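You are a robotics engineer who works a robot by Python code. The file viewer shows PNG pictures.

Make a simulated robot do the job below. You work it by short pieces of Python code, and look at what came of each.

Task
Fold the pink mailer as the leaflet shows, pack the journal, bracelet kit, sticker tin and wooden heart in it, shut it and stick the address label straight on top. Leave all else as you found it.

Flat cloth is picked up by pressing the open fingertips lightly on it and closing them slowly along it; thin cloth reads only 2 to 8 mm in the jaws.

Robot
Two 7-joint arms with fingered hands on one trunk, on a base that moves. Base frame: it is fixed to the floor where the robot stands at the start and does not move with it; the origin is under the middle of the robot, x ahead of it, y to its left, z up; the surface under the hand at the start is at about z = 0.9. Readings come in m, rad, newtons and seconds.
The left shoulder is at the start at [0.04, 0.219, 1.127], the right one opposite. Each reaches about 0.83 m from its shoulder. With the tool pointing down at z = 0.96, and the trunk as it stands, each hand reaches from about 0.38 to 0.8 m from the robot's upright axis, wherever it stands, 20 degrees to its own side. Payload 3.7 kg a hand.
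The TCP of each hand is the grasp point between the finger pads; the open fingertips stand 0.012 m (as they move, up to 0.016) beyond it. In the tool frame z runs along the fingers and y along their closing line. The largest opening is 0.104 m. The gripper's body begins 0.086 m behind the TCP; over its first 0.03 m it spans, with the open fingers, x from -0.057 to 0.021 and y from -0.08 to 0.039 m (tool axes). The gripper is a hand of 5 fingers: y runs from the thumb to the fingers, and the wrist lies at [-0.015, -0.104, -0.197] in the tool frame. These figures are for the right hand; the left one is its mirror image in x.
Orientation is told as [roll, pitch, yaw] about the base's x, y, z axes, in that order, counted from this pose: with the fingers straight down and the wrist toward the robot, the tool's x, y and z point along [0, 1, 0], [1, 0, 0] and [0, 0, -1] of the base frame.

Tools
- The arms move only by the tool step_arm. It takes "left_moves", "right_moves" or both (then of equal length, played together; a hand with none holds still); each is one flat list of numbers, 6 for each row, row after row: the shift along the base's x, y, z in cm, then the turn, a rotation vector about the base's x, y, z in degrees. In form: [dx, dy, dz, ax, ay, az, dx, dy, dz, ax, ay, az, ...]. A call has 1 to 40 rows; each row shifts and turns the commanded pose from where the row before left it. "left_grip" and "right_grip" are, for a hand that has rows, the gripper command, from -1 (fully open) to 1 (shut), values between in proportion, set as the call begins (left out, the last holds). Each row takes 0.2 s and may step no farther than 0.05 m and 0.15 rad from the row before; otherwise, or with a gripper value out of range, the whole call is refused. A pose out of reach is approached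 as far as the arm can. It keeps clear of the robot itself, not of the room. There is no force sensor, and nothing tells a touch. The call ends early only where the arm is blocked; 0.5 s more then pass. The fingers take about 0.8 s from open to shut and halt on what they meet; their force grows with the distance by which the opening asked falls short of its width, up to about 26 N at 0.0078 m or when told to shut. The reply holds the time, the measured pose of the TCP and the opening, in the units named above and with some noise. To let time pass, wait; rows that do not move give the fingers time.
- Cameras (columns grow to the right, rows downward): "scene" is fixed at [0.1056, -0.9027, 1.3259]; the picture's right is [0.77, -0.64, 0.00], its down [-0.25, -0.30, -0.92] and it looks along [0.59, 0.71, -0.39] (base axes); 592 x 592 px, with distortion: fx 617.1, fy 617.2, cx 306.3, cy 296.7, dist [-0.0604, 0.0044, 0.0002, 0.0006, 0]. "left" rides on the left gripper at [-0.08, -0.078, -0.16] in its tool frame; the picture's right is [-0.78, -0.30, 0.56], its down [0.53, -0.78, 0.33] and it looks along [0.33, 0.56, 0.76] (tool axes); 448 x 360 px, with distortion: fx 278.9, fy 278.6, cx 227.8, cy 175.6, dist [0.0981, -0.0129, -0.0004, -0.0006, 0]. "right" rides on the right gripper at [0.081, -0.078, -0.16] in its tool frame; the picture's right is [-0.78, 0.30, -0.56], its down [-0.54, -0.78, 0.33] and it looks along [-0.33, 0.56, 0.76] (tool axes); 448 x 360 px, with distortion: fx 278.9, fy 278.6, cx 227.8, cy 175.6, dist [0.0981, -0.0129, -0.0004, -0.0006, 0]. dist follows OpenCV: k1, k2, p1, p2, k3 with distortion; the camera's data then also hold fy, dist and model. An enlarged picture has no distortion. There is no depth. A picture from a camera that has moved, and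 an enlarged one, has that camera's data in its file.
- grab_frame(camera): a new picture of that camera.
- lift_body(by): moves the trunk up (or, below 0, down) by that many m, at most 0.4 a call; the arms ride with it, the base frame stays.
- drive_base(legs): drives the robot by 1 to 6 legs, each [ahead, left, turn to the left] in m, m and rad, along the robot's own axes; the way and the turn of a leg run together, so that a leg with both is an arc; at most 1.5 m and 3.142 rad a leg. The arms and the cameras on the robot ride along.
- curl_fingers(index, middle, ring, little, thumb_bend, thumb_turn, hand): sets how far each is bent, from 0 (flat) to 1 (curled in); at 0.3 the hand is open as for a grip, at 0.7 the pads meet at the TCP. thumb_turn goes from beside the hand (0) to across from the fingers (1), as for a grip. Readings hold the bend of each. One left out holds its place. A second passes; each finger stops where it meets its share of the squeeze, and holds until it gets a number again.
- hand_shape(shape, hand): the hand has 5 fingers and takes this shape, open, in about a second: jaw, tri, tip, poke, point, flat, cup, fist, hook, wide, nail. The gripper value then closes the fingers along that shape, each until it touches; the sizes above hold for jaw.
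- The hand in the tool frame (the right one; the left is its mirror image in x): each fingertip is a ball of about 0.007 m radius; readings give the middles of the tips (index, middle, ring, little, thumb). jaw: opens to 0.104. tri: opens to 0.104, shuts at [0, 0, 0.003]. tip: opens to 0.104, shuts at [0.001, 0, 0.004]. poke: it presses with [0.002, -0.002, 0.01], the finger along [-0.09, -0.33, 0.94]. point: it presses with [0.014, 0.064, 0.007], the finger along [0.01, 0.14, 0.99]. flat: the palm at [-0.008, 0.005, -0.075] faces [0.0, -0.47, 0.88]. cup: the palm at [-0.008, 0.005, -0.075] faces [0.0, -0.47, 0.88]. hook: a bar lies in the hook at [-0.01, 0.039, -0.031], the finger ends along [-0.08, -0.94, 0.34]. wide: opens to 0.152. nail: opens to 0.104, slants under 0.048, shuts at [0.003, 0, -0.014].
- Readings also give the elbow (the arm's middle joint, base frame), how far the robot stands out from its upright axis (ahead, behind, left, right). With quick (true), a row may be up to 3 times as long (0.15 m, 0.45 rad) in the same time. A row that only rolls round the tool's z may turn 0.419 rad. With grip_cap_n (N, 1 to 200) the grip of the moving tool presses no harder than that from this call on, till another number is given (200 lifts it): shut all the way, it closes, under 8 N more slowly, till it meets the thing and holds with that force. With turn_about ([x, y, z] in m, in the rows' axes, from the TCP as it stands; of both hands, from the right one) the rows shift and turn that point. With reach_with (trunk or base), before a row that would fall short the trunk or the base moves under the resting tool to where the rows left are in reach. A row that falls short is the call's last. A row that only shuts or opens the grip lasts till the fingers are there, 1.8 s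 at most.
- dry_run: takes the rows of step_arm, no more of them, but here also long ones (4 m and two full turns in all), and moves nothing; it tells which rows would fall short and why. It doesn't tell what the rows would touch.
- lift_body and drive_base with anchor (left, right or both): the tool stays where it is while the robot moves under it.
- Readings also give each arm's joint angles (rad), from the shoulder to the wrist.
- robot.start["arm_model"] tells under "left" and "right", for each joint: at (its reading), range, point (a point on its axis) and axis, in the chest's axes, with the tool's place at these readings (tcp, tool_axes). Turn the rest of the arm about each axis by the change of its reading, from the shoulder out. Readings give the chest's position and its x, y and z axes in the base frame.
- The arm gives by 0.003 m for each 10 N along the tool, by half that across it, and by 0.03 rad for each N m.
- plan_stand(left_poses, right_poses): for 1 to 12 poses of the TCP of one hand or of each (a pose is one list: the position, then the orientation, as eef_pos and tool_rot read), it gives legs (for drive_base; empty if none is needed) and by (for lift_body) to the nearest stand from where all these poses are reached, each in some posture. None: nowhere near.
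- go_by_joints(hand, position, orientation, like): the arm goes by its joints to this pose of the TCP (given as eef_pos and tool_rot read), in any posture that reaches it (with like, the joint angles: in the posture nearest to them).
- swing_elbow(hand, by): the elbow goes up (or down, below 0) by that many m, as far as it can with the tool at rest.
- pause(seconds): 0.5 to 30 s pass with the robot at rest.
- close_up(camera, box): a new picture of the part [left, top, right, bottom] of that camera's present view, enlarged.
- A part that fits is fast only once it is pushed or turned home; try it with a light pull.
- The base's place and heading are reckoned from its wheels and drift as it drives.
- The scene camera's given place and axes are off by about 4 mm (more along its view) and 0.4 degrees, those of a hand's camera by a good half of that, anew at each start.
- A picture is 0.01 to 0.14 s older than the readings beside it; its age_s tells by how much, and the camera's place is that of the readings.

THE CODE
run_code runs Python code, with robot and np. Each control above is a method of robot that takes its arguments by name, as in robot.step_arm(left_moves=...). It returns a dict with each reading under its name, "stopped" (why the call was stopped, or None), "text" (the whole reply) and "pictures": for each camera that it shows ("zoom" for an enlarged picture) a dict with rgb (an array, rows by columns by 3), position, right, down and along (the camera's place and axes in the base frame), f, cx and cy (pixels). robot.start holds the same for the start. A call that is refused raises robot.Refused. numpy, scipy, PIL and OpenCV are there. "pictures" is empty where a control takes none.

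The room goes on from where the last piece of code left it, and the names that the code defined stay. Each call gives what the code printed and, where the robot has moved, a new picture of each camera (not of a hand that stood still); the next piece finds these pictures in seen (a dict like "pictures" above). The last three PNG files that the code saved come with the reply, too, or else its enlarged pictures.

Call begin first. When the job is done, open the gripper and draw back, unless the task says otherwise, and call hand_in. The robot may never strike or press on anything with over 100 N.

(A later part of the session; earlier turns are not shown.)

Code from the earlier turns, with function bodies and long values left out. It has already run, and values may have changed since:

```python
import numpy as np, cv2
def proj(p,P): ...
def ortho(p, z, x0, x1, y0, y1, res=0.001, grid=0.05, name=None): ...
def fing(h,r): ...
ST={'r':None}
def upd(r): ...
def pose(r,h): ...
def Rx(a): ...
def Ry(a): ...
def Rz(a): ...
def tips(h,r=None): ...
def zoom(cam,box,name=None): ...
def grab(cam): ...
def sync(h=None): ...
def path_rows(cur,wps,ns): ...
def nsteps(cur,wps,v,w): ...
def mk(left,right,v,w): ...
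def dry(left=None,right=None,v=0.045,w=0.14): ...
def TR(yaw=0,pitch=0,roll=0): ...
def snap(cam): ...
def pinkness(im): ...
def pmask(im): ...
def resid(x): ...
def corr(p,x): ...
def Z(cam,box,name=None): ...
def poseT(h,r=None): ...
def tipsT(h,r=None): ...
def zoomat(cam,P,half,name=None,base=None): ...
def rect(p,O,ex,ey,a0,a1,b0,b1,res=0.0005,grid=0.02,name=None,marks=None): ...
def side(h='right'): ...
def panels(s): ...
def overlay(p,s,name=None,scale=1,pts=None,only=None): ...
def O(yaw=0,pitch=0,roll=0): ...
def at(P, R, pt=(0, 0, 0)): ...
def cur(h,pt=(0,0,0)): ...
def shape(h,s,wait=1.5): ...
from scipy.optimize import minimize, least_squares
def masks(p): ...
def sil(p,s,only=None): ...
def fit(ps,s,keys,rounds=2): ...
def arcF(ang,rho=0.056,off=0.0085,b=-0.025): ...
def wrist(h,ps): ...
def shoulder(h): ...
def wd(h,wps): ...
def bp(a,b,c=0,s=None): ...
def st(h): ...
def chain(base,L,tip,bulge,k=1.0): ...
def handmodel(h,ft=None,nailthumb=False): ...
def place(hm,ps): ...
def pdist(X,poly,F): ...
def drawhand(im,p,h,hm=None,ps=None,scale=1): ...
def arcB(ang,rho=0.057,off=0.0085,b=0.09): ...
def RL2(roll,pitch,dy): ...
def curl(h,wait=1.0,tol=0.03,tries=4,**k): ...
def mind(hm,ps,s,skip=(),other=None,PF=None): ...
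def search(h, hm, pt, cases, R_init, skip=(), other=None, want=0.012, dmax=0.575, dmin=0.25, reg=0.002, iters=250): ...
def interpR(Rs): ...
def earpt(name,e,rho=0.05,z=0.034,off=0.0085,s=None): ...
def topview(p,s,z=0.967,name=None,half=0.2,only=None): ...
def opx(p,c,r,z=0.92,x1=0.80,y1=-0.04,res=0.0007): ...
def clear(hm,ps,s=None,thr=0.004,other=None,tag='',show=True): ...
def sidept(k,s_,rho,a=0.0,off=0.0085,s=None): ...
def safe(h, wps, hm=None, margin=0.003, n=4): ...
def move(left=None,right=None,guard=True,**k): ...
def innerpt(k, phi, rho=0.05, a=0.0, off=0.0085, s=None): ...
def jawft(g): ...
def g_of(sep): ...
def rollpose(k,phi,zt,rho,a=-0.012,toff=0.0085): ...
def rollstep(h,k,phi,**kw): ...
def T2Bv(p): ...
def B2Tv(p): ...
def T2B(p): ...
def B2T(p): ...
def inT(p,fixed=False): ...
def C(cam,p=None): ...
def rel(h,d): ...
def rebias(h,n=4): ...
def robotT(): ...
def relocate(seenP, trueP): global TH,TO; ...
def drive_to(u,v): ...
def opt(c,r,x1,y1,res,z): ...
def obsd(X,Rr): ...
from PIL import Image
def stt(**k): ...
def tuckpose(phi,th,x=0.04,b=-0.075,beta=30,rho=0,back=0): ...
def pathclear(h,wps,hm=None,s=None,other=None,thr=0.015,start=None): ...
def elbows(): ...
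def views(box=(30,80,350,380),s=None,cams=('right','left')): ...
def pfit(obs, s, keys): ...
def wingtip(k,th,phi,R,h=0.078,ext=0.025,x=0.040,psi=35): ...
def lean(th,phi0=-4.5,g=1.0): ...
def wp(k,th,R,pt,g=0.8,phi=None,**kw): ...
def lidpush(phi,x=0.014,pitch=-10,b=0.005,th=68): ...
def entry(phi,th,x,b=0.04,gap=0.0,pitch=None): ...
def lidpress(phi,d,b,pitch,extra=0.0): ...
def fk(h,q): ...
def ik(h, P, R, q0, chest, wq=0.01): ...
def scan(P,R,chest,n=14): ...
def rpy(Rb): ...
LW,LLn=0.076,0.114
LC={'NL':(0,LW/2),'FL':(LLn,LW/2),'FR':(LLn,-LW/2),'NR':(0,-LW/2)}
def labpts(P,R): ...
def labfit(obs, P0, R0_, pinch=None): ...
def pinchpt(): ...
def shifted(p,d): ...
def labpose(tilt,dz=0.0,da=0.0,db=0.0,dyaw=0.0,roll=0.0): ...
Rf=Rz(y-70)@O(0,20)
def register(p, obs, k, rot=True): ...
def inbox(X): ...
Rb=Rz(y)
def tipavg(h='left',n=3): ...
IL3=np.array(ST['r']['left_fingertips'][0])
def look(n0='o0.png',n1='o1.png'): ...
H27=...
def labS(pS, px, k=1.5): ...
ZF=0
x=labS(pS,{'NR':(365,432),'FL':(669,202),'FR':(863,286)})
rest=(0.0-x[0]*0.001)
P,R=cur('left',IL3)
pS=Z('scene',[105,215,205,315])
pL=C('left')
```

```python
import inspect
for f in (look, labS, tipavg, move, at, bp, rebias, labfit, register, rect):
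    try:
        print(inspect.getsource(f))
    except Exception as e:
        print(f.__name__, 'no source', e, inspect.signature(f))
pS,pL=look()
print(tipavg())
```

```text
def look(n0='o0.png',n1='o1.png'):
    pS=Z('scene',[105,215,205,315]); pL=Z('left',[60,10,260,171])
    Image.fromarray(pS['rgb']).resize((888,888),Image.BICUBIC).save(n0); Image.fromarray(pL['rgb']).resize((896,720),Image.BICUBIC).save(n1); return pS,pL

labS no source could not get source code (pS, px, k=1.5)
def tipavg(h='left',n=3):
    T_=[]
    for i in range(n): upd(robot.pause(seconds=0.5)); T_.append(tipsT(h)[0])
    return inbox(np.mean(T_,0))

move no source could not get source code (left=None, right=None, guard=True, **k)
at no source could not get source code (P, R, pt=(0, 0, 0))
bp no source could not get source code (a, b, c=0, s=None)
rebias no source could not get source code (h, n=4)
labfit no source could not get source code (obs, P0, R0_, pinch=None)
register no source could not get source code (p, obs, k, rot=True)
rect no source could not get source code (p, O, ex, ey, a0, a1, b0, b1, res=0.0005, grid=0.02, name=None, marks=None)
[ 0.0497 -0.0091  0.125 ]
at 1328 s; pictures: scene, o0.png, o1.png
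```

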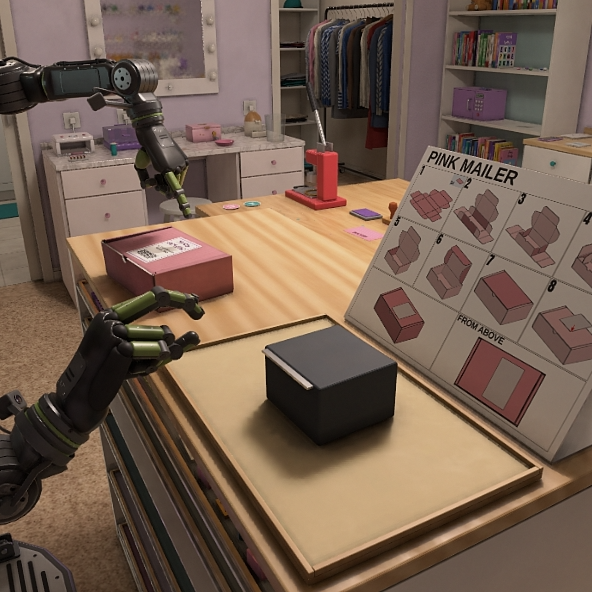

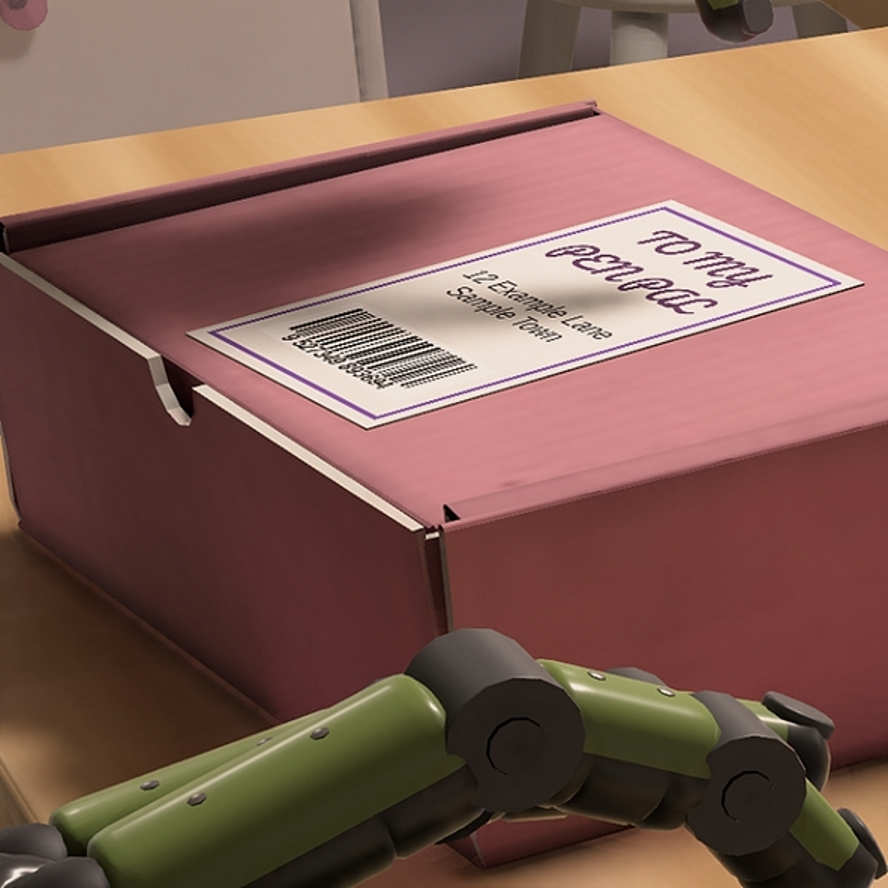

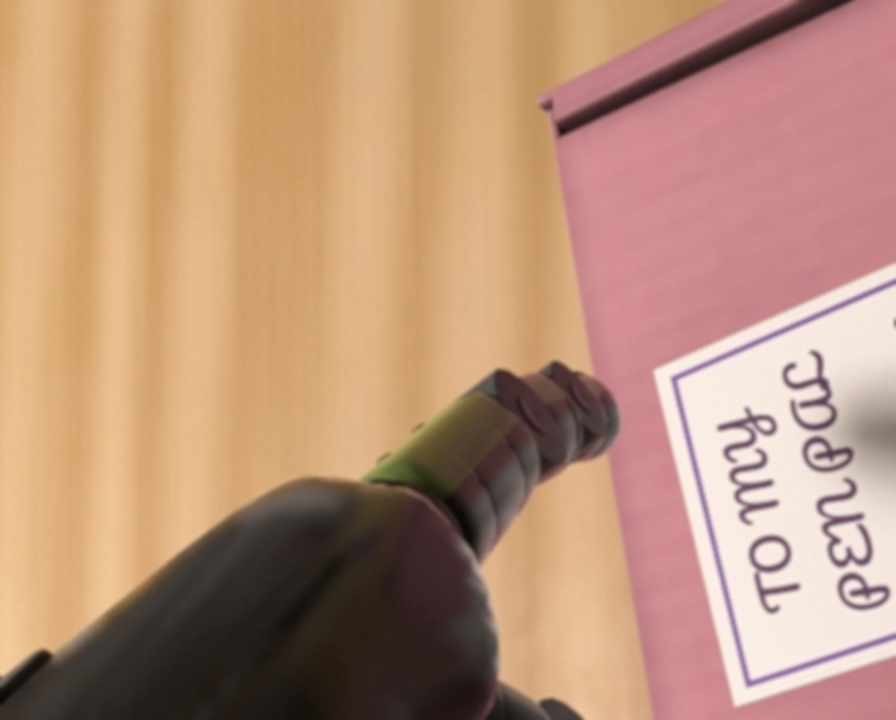

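```python
print(labS(pS,{'NR':(366,429),'FL':(670,200),'FR':(864,284),'NL':(187,333)}))
pz=Z('scene',[440,310,560,430]); Image.fromarray(pz['rgb']).resize((888,888),Image.BICUBIC).save('z0.png')
pz2=Z('scene',[345,140,592,470]); Image.fromarray(pz2['rgb']).save('z1.png'); print(pz2['rgb'].shape)
qL=C('left'); Image.fromarray(qL['rgb']).resize((896,720),Image.BICUBIC).save('z2.png')
```

```text
label a,b mm, yaw, dz [-4.7 -9.5  2.9  0. ] [ 1. -1.  1.  2. -3.  0.  1.  0.  0.]
[-4.71898442 -9.488187    2.92492052  0.01273694]
(592, 592, 3)
at 1328 s; pictures: z0.png, z1.png, z2.png
```

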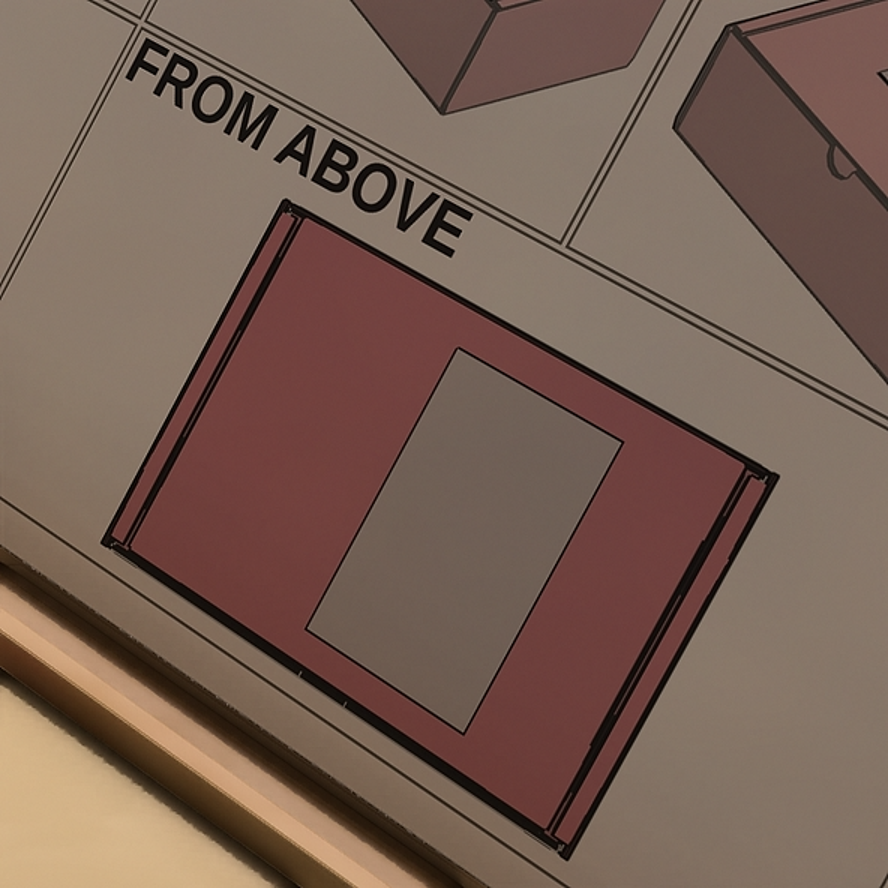

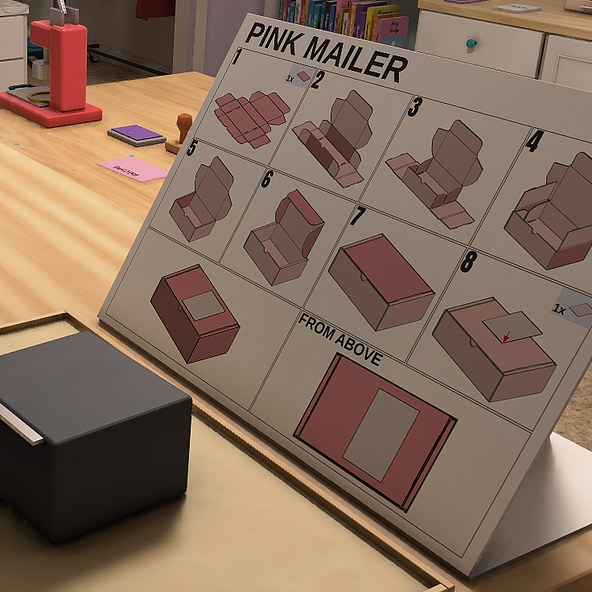

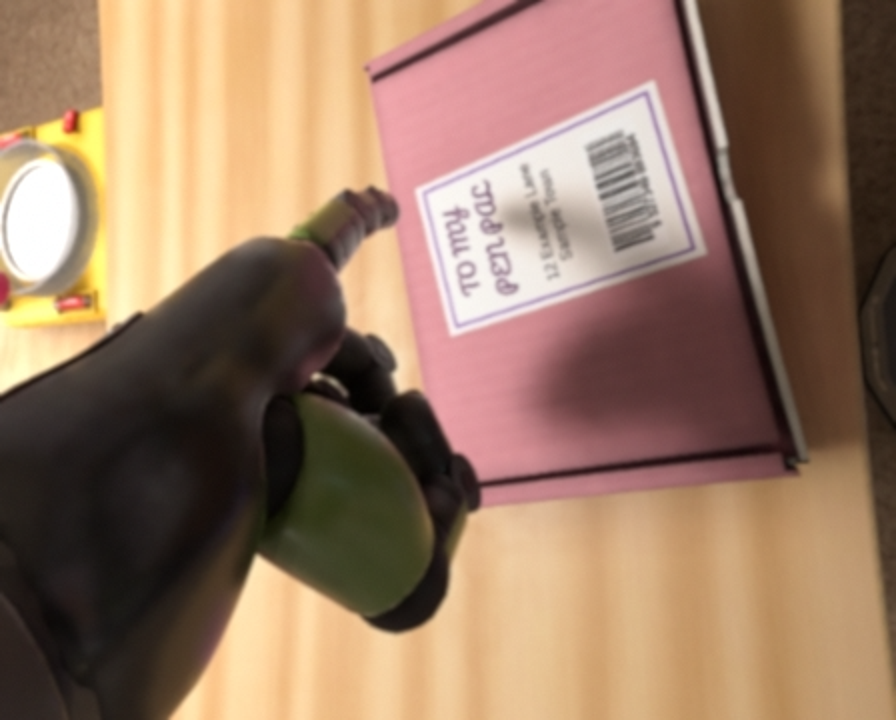

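```python
r=move(left=at(bp(-0.013,0.038,0.095),Rf,IL3),v=0.03,quiet=True)
print(tipavg())
r=move(left=at(bp(-0.013,0.038,0.078),Rf,IL3),v=0.01,quiet=True)
print(tipavg())
for z in (0.076,0.074,0.0725):
    r=move(left=at(bp(-0.013,0.038,z),Rf,IL3),v=0.003,quiet=True)
    print(z,tipavg())
pS,pL=look()
```

```text
[-0.0123  0.0391  0.0964]
[-0.0124  0.039   0.0779]
0.076 [-0.0124  0.0387  0.0762]
0.074 [-0.0124  0.0352  0.0741]
0.0725 [-0.0132  0.0345  0.0745]
at 1340 s; pictures: scene, left, o0.png, o1.png
```

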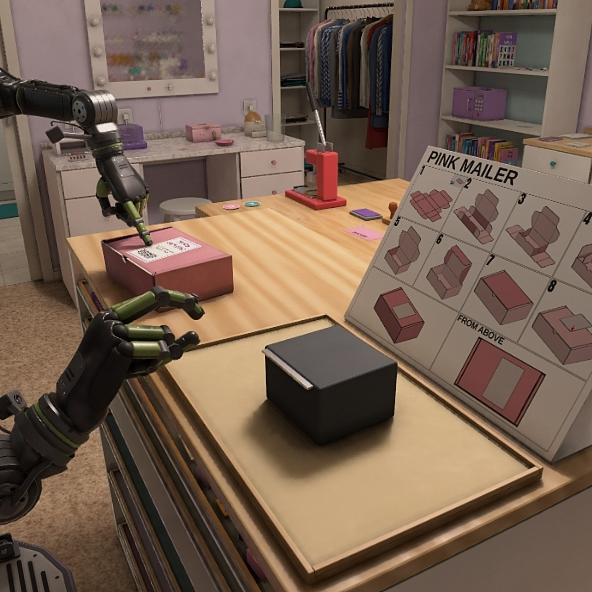

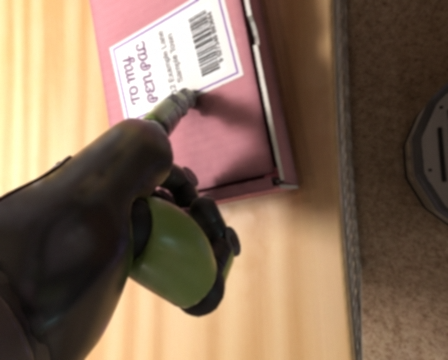

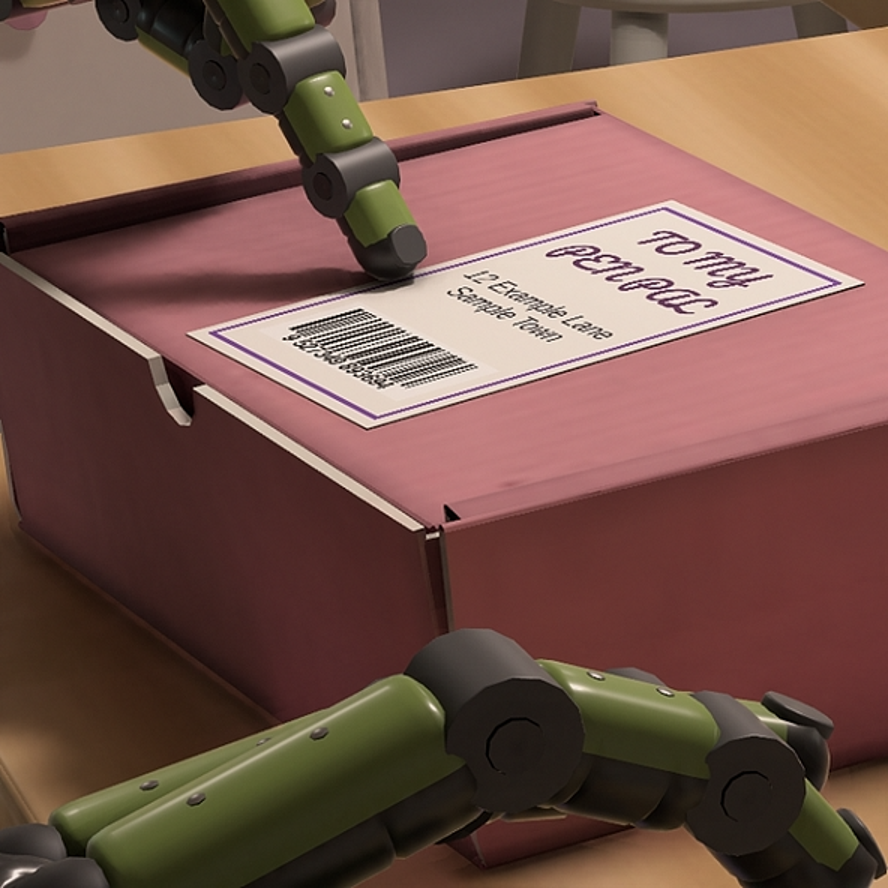

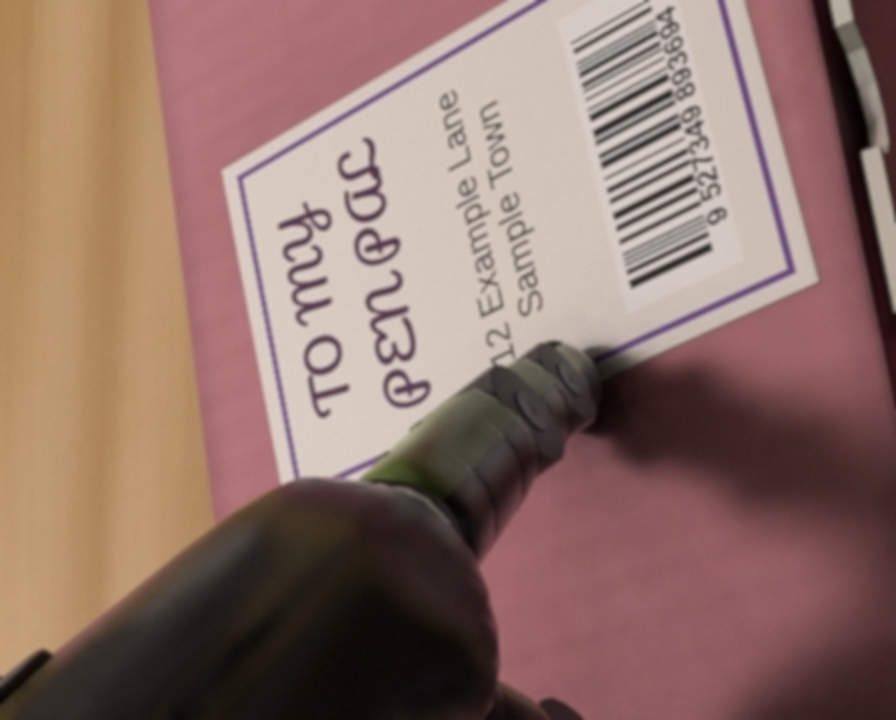

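```python
r=move(left=at(bp(-0.013,0.038,0.0738),Rf,IL3),v=0.002,quiet=True)
print(tipavg())
r=move(left=at(bp(-0.011,0.033,0.0738),Rf,IL3),v=0.0008,quiet=True)
print(tipavg())
pS,pL=look()
```

```text
[-0.0132  0.0365  0.075 ]
[-0.0098  0.0308  0.0762]
at 1346 s; pictures: scene, left, o0.png, o1.png
```

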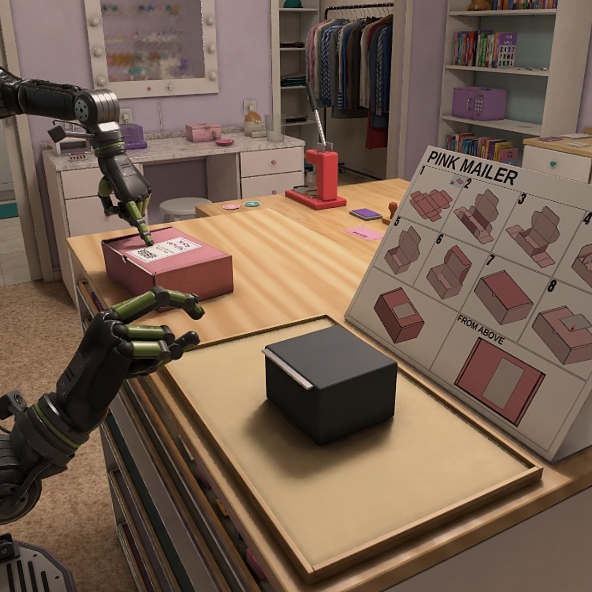

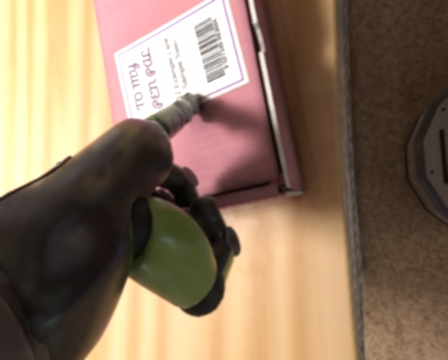

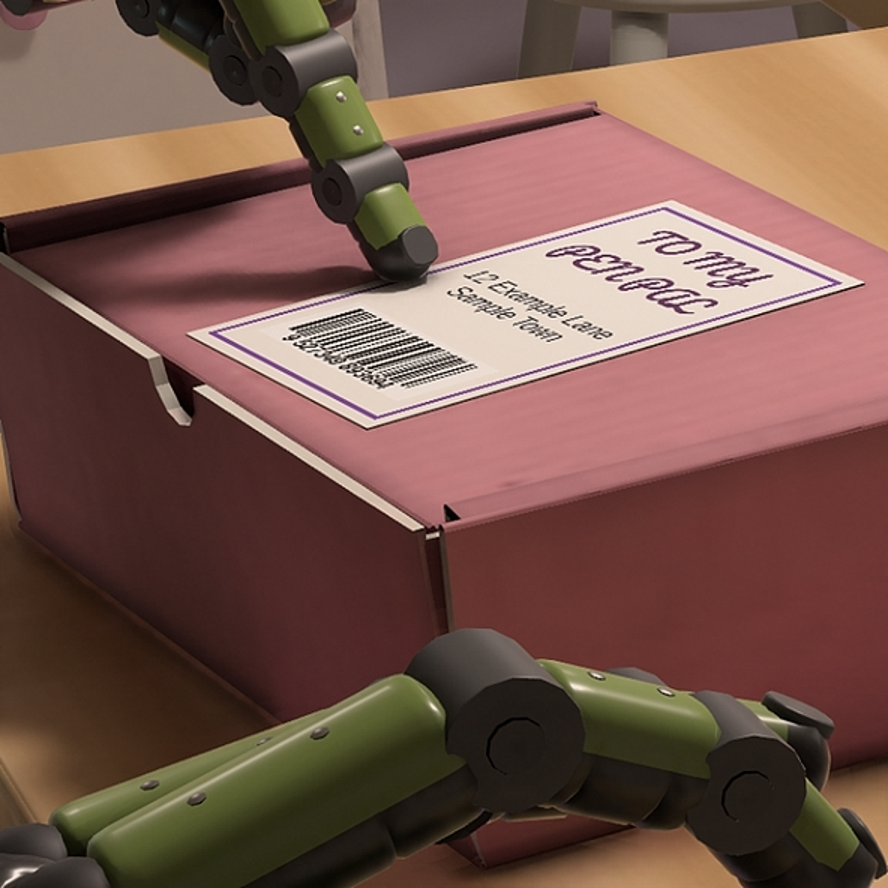

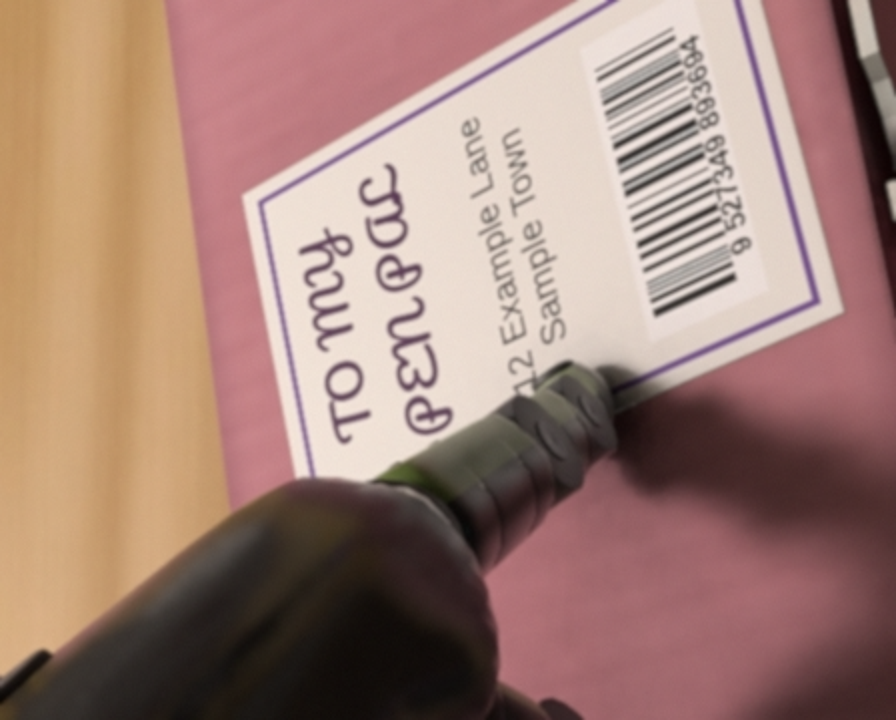

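```python
pS0=pS
r=move(left=at(bp(-0.0095,0.029,0.0742),Rf,IL3),v=0.0008,quiet=True)
print(tipavg())
print({k:v for k,v in r.items() if 'bend' in k or 'finger' in k} if isinstance(r,dict) else type(r))
pS,pL=look()
```

```text
[-0.0089  0.0281  0.0743]
{'left_bend': [0.0, 0.93, 0.95, 0.96, 1.0, 1.0], 'left_fingertips': [[-0.0112, 0.0984, -0.0278], [0.0095, -0.0042, -0.0473], [0.025, -0.0065, -0.0545], [0.0373, -0.0082, -0.0624], [-0.0062, -0.004, -0.0415]], 'right_bend': [0.48, 0.55, 1.0, 1.0, 0.73, 1.0], 'right_fingertips': [[0.0061, 0.0326, 0.0059], [-0.0109, 0.0256, 0.0038], [-0.0254, -0.0039, -0.0664], [-0.035, -0.0061, -0.072], [0.0009, -0.0069, 0.003]]}
at 1349 s; pictures: scene, left, o0.png, o1.png
```

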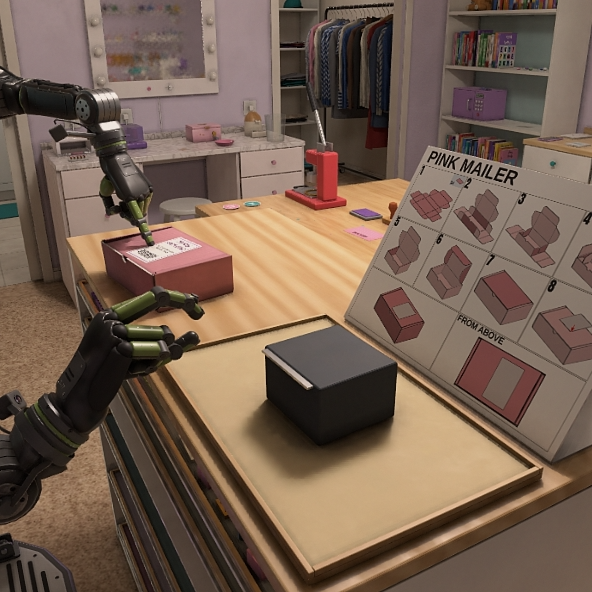

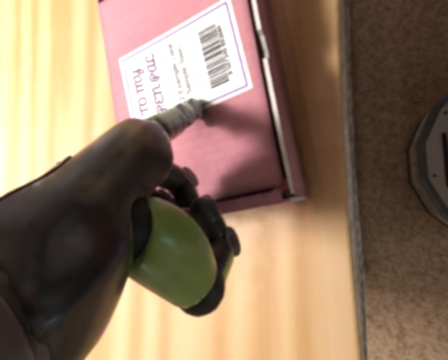

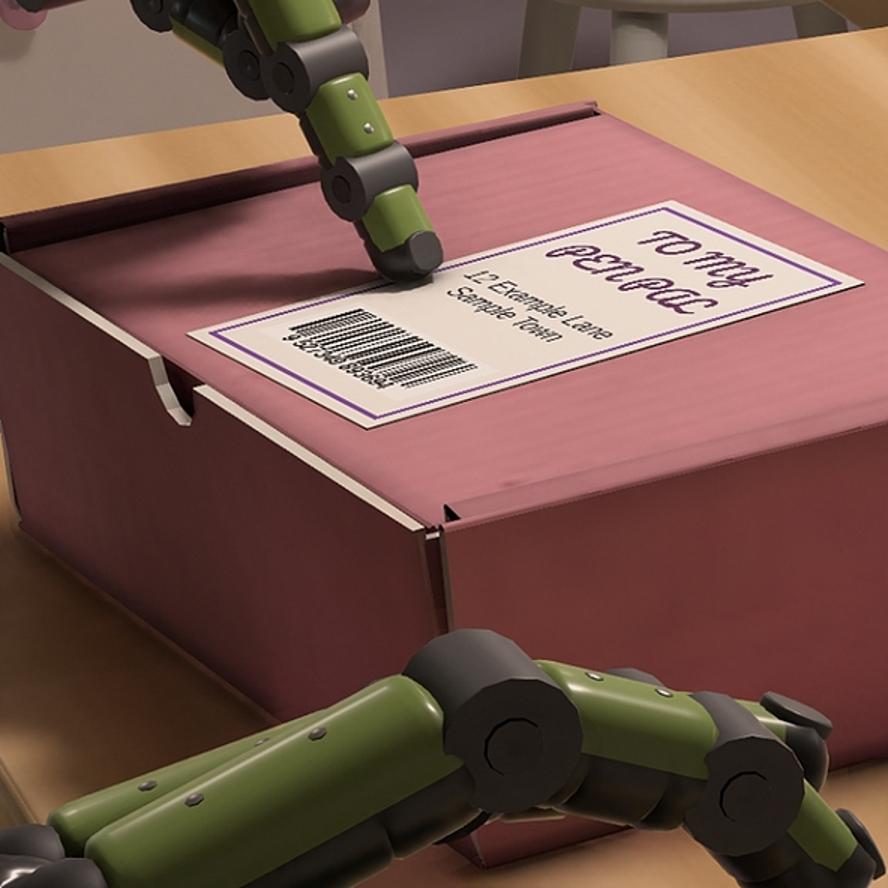

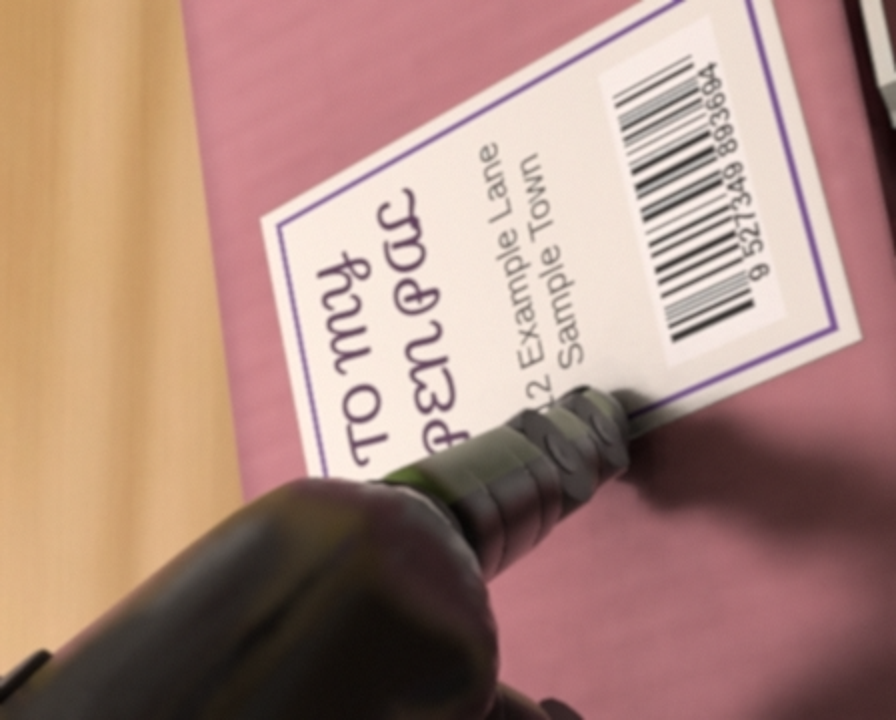

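```python
import cv2
def shiftS(p0,p1,box):
    x0,y0,x1,y1=[int(v/1.5) for v in box]
    g0=cv2.cvtColor(p0['rgb'],cv2.COLOR_RGB2GRAY).astype(np.float32)[y0:y1,x0:x1]; g1=cv2.cvtColor(p1['rgb'],cv2.COLOR_RGB2GRAY).astype(np.float32)[y0:y1,x0:x1]
    W=np.eye(2,3,dtype=np.float32)
    cc,W=cv2.findTransformECC(g0,g1,W,cv2.MOTION_TRANSLATION,(cv2.TERM_CRITERIA_EPS|cv2.TERM_CRITERIA_COUNT,100,1e-6))
    return np.round(W[:,2]*1.5,2)
def shifts(p0,p1): print('label far',shiftS(p0,p1,(600,200,870,320)),'label near',shiftS(p0,p1,(270,330,480,430)),'box',shiftS(p0,p1,(380,480,480,600)),shiftS(p0,p1,(120,345,230,440)))
shifts(pS0,pS)
r=move(left=at(bp(-0.010,0.031,0.080),Rf,IL3),v=0.003,quiet=True)
r=move(left=at(bp(-0.013,0.048,0.081),Rf,IL3),v=0.01,quiet=True)
print(tipavg())
for z in (0.077,0.076,0.075):
    r=move(left=at(bp(-0.013,0.048,z),Rf,IL3),v=0.002,quiet=True)
    print(z,tipavg())
pS,pL=look(); shifts(pS0,pS)
```

```text
label far [0.05 0.02] label near [0.01 0.04] box [ 0.03 -0.02] [0.04 0.  ]
[-0.0126  0.0476  0.0804]
0.077 [-0.0127  0.0482  0.0756]
0.076 [-0.0125  0.0463  0.0757]
0.075 [-0.0123  0.0474  0.0753]
label far [0.1  0.06] label near [ 0.01 -0.03] box [ 0.   -0.03] [ 0.01 -0.03]
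at 1359 s; pictures: scene, left, o0.png, o1.png
```

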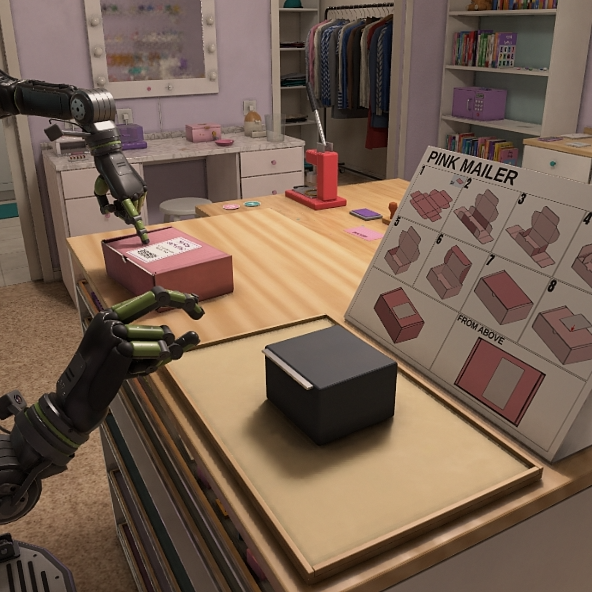

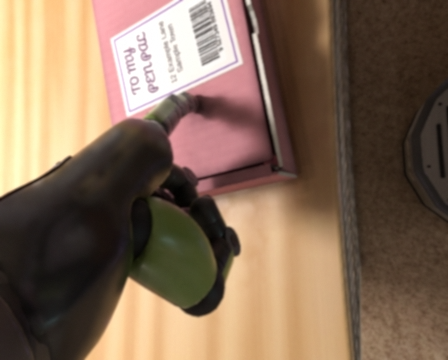

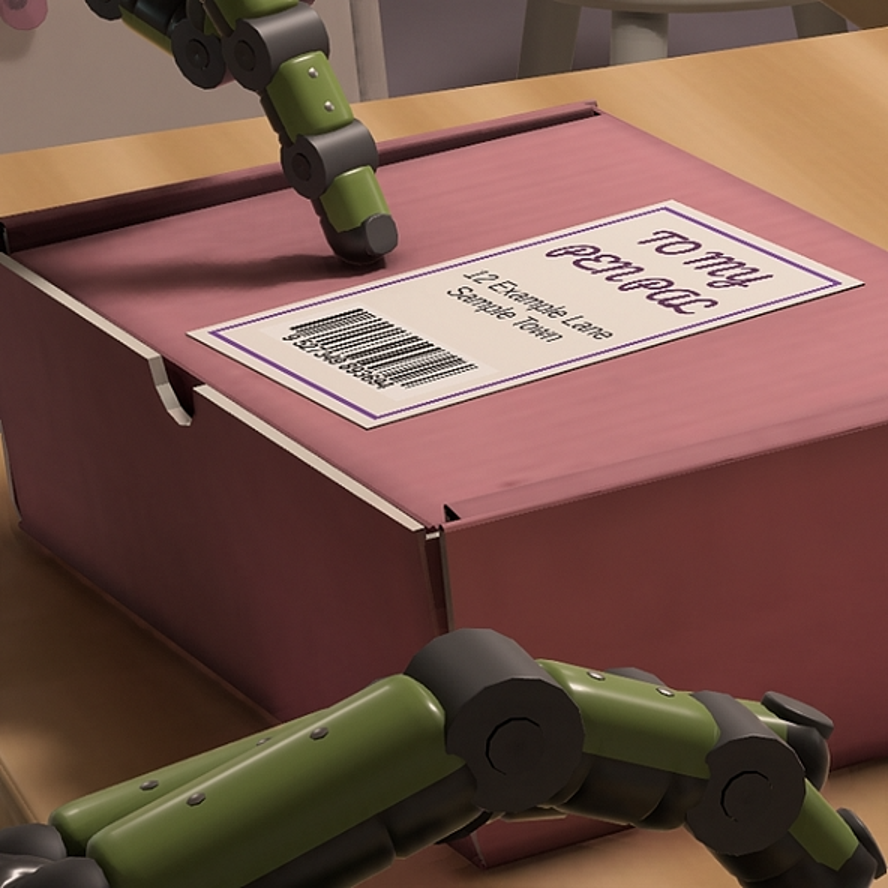

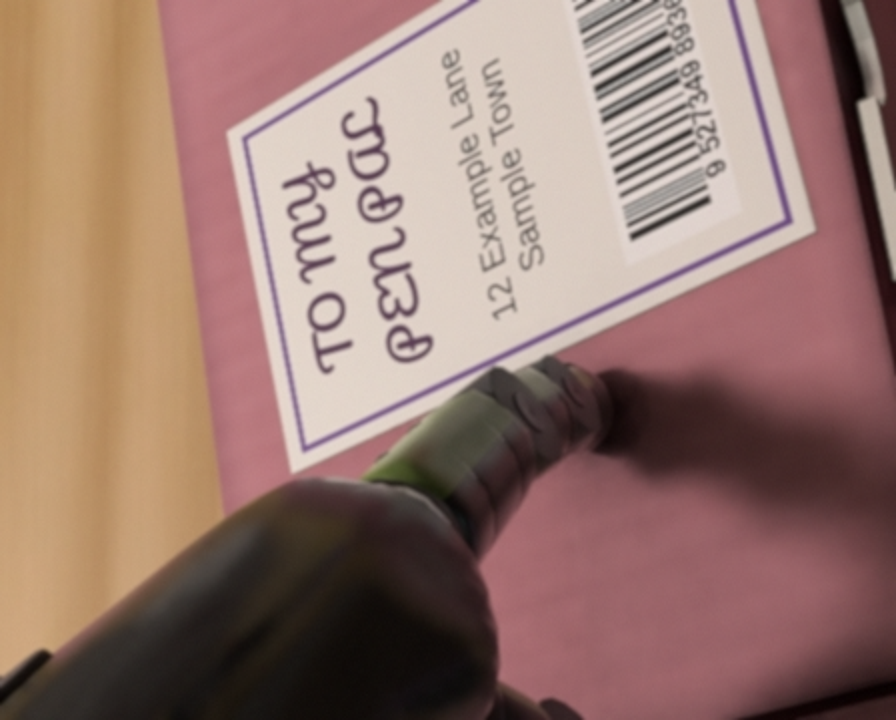

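```python
for b in (0.042,0.038,0.035,0.032,0.029):
    r=move(left=at(bp(-0.013,b,0.075),Rf,IL3),v=0.001,quiet=True)
    print(b,tipavg(n=2))
    p=Z('scene',[105,215,205,315]); shifts(pS0,p)
pS,pL=look()
```

```text
0.042 [-0.0117  0.0416  0.0749]
label far [0.08 0.05] label near [0.01 0.  ] box [ 0.04 -0.03] [ 0.02 -0.  ]
0.038 [-0.0115  0.0376  0.0744]
label far [0.07 0.05] label near [ 0.01 -0.02] box [ 0.05 -0.03] [ 0.06 -0.01]
0.035 [-0.0132  0.0338  0.0755]
label far [0.09 0.05] label near [ 0.   -0.03] box [ 0.04 -0.03] [ 0.02 -0.01]
0.032 [-0.0116  0.0298  0.0764]
label far [0.09 0.08] label near [ 0.01 -0.02] box [ 0.04 -0.03] [ 0.04 -0.05]
0.029 [-0.0106  0.0261  0.076 ]
label far [0.09 0.09] label near [ 0.03 -0.02] box [ 0.09 -0.01] [ 0.04 -0.03]
at 1370 s; pictures: scene, left, o0.png, o1.png
```

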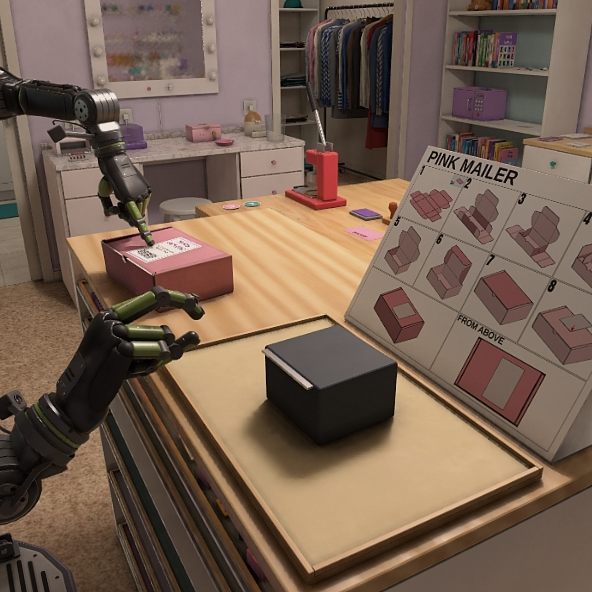

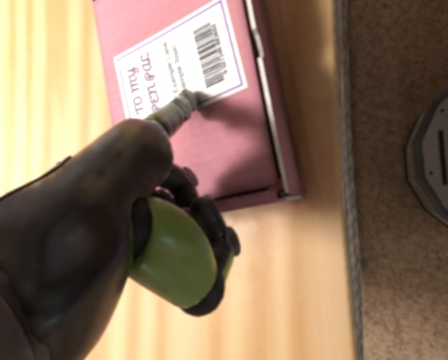

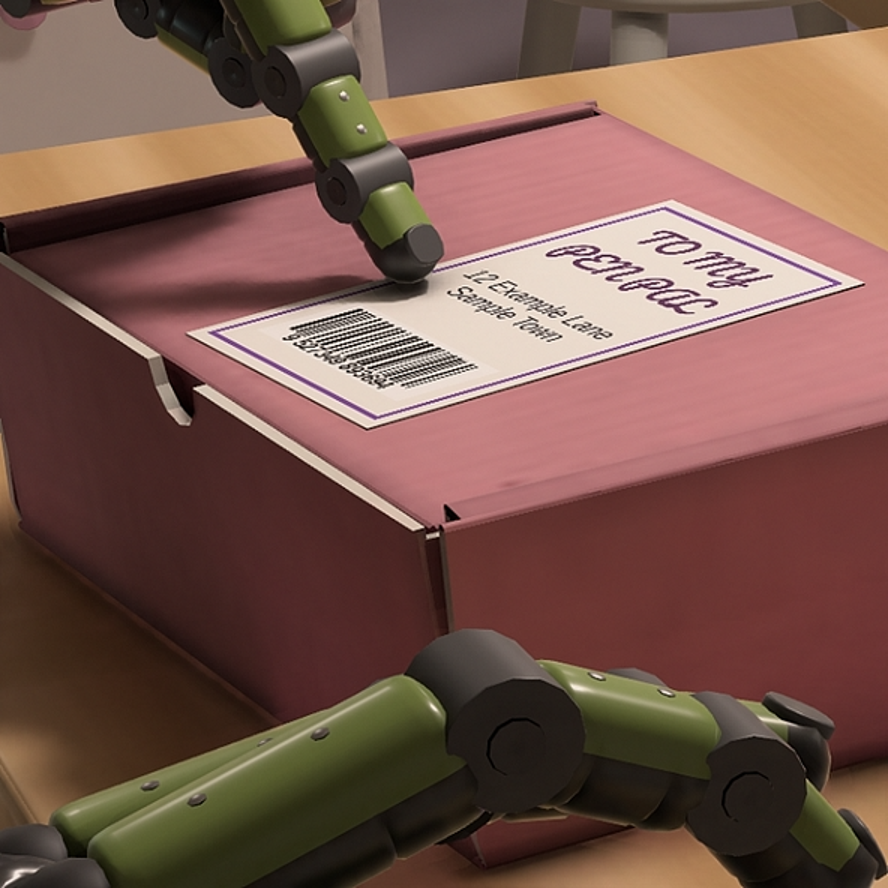

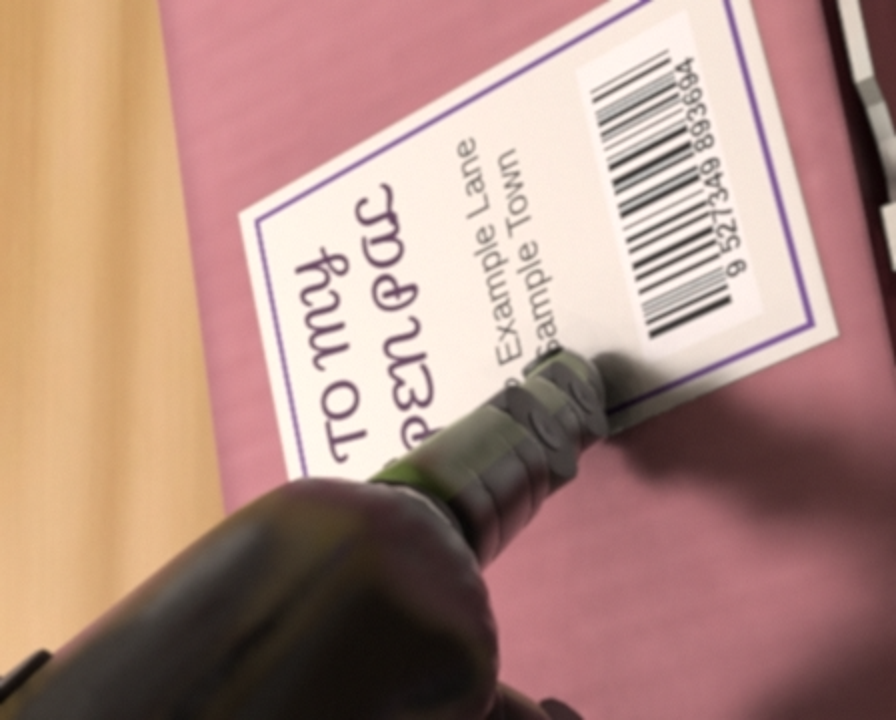

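```python
def ztop(a): return 0.0762+0.033*(a+0.013)
def press(a,b,d=0.005,show=True):
    z=ztop(a)
    move(left=at(bp(a,b,z+0.007),Rf,IL3),v=0.03,quiet=True)
    move(left=at(bp(a,b,z-d),Rf,IL3),v=0.006,quiet=True)
    t=tipavg(n=2)
    p=Z('scene',[105,215,205,315])
    print((a,b),'tip',t,'cmd z',round(z-d,4))
    try: shifts(pS0,p)
    except Exception as e: print('ecc fail')
    move(left=at(bp(a,b,z+0.007),Rf,IL3),v=0.015,quiet=True)
    return p
move(left=at(bp(-0.013,0.029,0.084),Rf,IL3),v=0.005,quiet=True)
p=press(-0.005,-0.006,0.005)
Image.fromarray(p['rgb']).resize((888,888),Image.BICUBIC).save('z0.png')
pS,pL=look(); shifts(pS0,pS)
```

```text
(-0.005, -0.006) tip [-0.0034 -0.0092  0.0743] cmd z 0.0715
label far [0.21 0.2 ] label near [-0.87  0.07] box [ 0.09 -0.03] [0.32 0.28]
label far [0.1  0.07] label near [0.07 0.2 ] box [ 0.05 -0.01] [0.34 0.29]
at 1374 s; pictures: scene, left, z0.png, o0.png, o1.png
```

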